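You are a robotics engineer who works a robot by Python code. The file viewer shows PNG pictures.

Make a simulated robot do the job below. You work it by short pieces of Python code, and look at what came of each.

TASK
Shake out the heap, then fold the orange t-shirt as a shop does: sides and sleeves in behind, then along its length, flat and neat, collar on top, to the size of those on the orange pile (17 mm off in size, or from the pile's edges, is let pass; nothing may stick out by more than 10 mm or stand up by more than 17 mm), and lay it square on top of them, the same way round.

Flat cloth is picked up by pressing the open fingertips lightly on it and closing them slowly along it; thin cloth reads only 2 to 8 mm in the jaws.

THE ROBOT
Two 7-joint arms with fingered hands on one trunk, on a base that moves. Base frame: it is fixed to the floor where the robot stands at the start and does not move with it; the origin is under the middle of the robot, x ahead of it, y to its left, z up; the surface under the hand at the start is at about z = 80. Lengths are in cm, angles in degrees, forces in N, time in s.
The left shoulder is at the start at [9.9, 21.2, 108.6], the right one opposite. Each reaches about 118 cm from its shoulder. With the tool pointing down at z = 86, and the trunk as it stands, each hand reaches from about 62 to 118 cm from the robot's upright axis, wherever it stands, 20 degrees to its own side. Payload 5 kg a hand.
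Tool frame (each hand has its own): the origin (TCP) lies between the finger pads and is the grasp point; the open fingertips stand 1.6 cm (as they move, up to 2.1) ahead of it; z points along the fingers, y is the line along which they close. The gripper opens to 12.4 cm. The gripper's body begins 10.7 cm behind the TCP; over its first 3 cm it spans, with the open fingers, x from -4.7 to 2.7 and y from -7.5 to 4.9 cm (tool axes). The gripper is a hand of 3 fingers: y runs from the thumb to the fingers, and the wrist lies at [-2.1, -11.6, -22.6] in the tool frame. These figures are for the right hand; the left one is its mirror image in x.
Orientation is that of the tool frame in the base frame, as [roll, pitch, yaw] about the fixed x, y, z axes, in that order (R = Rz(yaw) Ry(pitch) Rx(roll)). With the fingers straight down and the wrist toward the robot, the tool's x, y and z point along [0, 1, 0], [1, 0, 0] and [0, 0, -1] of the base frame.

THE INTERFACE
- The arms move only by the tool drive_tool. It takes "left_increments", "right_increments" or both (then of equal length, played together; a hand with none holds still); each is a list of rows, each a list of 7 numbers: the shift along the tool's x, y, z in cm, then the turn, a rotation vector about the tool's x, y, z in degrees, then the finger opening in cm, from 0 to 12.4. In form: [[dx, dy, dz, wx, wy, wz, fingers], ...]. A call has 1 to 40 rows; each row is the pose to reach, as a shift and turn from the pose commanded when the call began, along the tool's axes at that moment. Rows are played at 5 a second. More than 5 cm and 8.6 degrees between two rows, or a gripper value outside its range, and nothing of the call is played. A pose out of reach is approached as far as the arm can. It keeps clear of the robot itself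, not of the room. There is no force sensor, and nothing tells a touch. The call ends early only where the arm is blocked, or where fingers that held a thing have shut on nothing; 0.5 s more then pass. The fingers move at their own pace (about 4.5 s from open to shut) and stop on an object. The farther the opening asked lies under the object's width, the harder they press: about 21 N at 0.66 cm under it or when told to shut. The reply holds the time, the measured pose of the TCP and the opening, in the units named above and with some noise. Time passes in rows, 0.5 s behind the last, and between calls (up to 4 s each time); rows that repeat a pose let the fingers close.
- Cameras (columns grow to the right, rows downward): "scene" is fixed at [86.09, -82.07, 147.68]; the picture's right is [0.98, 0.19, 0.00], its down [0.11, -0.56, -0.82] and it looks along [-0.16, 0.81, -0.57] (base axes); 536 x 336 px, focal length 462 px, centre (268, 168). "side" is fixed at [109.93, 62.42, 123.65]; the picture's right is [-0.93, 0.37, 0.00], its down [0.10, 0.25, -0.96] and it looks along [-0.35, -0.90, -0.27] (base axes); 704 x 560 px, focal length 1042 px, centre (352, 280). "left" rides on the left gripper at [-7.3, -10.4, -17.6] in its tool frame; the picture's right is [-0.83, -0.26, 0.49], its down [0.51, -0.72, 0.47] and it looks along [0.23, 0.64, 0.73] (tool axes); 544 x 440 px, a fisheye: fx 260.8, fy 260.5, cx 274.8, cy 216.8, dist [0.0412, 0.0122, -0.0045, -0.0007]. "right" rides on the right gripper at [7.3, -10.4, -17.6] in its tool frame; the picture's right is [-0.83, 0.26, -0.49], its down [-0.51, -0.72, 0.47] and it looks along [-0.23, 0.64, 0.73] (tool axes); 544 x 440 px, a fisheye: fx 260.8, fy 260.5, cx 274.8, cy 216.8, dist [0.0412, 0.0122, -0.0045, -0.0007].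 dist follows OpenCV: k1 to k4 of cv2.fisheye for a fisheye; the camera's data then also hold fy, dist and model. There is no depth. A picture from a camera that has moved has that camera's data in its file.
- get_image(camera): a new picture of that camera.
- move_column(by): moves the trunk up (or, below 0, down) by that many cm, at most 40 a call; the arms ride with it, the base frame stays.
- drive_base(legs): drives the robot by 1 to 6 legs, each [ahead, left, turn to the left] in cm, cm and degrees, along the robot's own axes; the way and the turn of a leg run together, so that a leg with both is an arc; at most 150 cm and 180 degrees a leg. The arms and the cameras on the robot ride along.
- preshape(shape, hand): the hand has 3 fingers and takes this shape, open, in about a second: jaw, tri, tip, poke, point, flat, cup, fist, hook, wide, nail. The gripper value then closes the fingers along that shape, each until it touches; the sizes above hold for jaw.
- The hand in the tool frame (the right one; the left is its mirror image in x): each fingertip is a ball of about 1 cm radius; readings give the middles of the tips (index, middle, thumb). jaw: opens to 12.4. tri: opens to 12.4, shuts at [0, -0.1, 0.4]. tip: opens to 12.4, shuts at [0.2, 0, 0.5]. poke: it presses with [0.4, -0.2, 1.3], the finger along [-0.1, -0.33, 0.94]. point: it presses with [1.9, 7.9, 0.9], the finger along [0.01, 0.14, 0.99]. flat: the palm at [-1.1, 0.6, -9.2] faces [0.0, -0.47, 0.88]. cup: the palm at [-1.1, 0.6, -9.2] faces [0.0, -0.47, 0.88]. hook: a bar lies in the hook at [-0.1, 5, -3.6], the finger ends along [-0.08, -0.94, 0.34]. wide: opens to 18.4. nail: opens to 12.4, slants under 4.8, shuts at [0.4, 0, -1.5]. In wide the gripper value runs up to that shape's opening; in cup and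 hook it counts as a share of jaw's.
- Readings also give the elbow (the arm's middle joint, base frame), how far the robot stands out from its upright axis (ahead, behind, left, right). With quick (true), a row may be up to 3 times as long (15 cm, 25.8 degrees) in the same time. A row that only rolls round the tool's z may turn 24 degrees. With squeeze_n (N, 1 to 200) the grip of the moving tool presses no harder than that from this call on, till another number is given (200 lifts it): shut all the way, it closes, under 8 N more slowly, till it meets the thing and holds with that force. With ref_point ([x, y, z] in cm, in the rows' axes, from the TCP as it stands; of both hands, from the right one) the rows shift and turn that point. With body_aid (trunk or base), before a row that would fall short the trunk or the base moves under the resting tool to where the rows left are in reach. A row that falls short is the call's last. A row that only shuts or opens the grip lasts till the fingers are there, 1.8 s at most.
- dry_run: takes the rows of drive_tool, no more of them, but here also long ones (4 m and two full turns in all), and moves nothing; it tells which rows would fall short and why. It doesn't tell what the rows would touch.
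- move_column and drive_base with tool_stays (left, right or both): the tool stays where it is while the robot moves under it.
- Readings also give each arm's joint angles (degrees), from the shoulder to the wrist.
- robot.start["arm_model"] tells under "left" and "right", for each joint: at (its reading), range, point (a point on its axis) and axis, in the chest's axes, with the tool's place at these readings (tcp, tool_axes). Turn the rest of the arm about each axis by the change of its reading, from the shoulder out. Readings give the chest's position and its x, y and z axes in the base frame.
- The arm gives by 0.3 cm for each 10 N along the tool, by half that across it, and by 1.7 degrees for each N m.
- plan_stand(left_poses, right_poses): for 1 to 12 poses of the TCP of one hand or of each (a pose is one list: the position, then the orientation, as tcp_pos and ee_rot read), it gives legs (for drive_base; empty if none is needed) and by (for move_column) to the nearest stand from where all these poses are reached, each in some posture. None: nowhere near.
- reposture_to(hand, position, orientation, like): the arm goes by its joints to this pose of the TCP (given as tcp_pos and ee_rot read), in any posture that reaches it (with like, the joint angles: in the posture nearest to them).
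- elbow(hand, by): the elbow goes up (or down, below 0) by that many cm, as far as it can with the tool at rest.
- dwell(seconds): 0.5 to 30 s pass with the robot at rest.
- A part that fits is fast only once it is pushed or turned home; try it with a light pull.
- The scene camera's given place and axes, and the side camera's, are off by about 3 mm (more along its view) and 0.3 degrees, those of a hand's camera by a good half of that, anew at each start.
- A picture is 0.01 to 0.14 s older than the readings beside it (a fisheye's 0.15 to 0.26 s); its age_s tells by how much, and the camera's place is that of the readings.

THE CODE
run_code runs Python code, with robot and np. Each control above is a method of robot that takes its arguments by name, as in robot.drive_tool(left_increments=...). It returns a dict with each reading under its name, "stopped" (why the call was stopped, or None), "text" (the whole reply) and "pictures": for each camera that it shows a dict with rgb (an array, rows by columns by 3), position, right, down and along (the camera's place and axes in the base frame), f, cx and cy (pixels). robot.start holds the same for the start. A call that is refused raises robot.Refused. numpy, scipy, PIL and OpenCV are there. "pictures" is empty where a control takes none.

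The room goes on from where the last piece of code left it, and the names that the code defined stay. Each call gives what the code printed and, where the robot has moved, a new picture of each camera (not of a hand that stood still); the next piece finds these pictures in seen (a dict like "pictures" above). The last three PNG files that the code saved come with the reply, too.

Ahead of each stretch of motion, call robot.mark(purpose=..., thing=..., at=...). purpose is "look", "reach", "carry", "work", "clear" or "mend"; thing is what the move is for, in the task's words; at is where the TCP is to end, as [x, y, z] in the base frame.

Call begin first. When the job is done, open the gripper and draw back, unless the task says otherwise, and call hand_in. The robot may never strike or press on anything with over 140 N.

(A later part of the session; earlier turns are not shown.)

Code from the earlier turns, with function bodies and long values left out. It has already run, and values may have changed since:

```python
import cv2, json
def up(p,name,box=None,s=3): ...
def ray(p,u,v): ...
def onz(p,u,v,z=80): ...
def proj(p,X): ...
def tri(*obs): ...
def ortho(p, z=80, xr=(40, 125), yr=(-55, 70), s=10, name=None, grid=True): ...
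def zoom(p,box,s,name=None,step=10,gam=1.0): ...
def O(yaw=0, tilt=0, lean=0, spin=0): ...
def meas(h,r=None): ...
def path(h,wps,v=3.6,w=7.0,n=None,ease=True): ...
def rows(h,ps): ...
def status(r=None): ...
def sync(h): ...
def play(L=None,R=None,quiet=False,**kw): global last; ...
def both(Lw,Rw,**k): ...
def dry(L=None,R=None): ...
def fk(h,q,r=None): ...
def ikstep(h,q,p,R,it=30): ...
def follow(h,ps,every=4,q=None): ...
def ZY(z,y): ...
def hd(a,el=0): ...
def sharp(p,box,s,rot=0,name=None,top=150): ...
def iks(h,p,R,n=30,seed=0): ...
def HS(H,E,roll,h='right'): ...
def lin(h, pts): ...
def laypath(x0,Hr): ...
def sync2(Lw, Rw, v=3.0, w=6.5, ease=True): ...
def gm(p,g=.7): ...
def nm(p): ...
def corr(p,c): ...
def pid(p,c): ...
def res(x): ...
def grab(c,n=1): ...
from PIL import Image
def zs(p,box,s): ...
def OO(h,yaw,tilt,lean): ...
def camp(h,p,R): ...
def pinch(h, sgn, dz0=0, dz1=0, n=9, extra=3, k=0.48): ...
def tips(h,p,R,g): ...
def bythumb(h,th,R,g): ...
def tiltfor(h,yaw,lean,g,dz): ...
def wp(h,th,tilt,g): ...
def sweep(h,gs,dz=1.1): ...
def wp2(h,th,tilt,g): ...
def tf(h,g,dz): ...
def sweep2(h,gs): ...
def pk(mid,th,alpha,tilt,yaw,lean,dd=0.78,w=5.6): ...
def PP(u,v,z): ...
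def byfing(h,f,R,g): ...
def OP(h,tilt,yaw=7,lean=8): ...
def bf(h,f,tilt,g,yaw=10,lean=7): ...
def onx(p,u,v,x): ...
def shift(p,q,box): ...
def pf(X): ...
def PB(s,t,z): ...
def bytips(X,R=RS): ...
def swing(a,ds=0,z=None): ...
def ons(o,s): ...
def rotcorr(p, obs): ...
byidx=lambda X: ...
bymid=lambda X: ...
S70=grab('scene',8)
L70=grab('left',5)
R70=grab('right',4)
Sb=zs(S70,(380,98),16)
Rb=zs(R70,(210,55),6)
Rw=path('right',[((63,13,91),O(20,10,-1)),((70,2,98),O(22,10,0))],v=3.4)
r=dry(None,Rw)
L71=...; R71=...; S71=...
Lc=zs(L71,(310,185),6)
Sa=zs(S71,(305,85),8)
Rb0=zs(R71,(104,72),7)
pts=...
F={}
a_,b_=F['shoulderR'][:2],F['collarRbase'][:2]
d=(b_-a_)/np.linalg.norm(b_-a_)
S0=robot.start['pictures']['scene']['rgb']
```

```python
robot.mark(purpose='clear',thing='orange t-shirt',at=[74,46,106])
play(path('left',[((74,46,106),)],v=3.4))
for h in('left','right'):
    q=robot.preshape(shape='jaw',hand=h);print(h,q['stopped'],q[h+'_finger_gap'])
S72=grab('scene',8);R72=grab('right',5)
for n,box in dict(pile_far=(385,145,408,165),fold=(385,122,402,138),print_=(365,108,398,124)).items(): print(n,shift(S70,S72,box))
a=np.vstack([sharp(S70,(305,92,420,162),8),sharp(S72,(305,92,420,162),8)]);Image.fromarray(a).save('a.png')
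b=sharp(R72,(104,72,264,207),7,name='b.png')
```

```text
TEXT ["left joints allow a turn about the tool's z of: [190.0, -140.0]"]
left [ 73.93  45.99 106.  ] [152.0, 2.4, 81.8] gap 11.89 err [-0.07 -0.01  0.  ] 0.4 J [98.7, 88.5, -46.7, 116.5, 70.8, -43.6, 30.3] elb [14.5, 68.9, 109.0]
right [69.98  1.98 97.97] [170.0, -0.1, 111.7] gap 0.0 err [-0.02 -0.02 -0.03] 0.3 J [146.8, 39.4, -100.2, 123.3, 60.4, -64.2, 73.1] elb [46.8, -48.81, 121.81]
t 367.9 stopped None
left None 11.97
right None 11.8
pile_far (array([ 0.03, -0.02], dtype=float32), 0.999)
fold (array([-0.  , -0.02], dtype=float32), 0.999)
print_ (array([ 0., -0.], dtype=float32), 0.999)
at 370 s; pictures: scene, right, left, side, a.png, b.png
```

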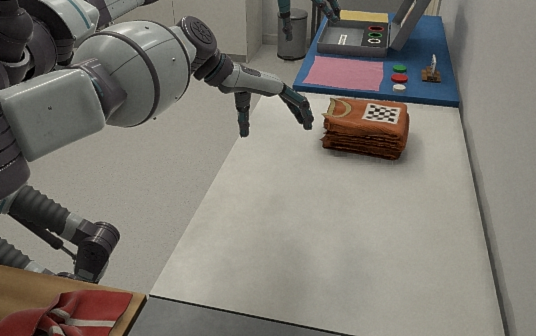

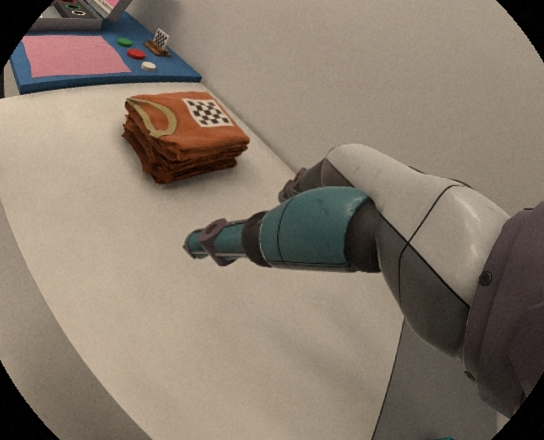

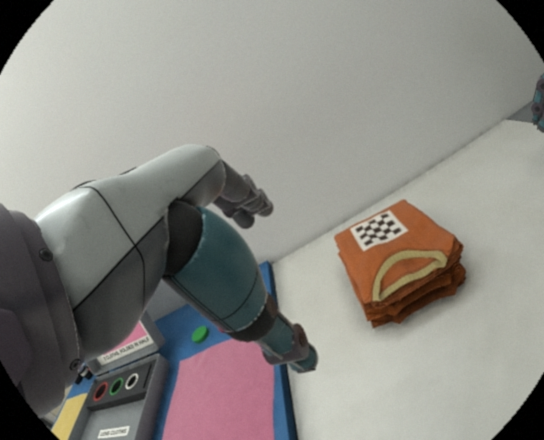

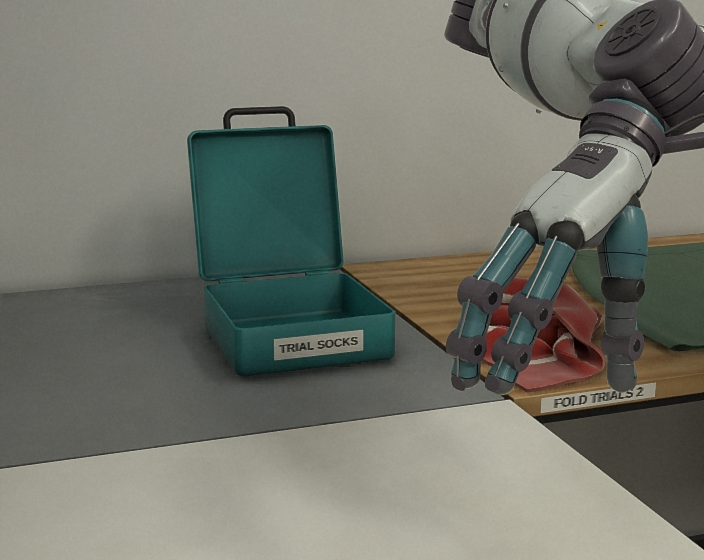

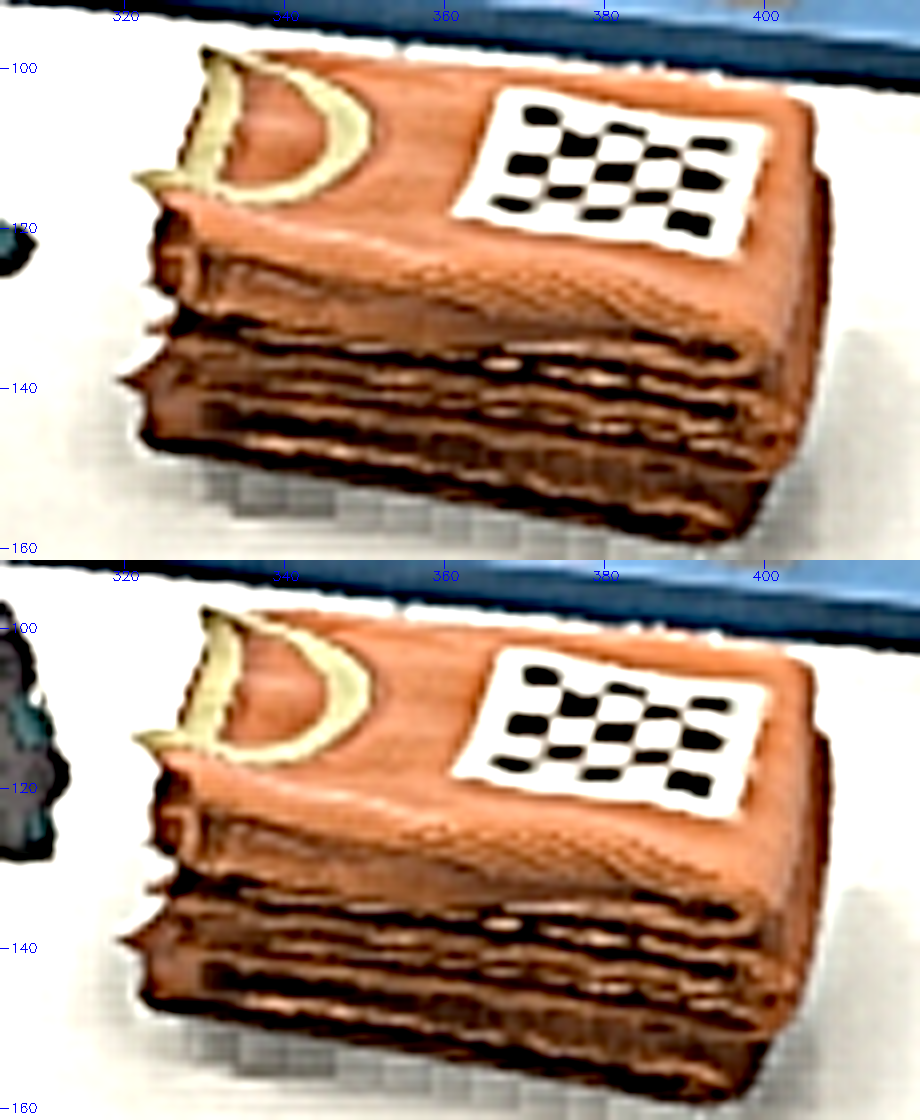

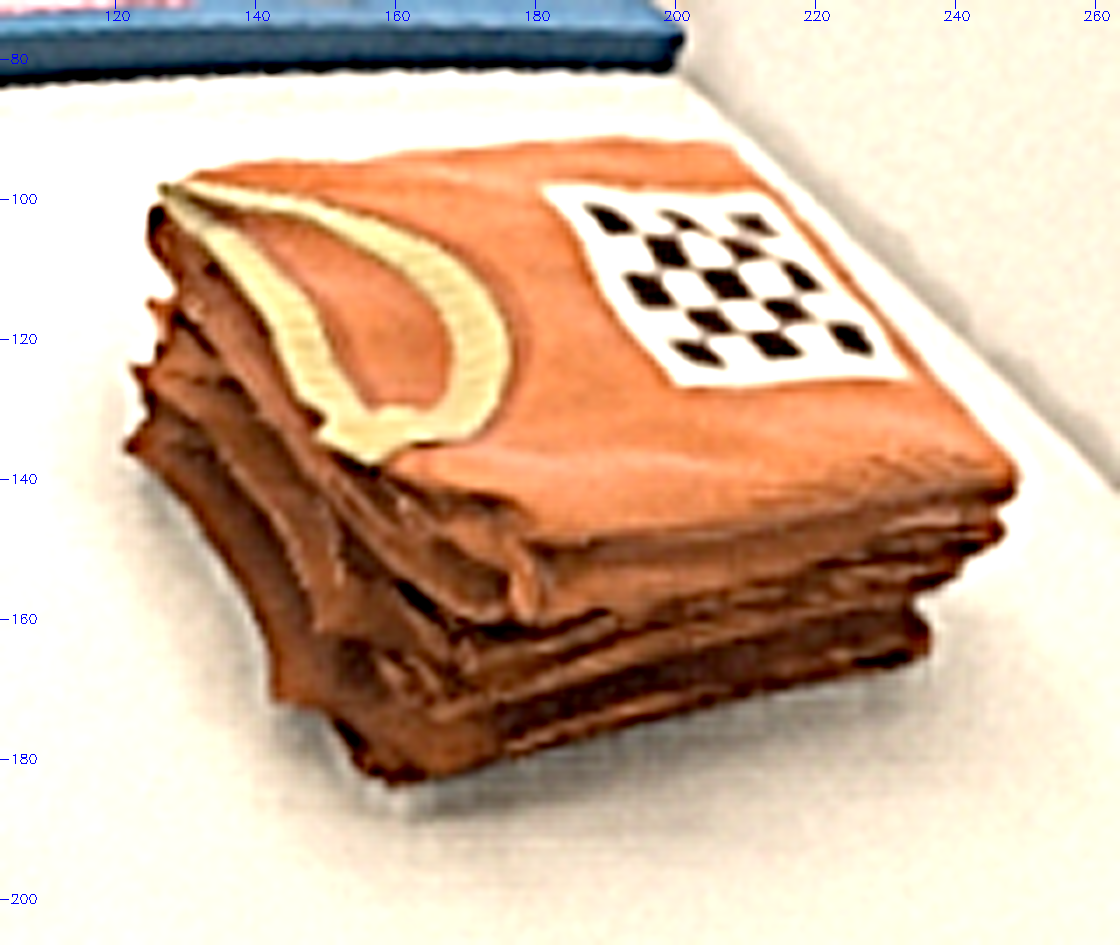

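Request:
hand_in()

```text
Handed in.
```

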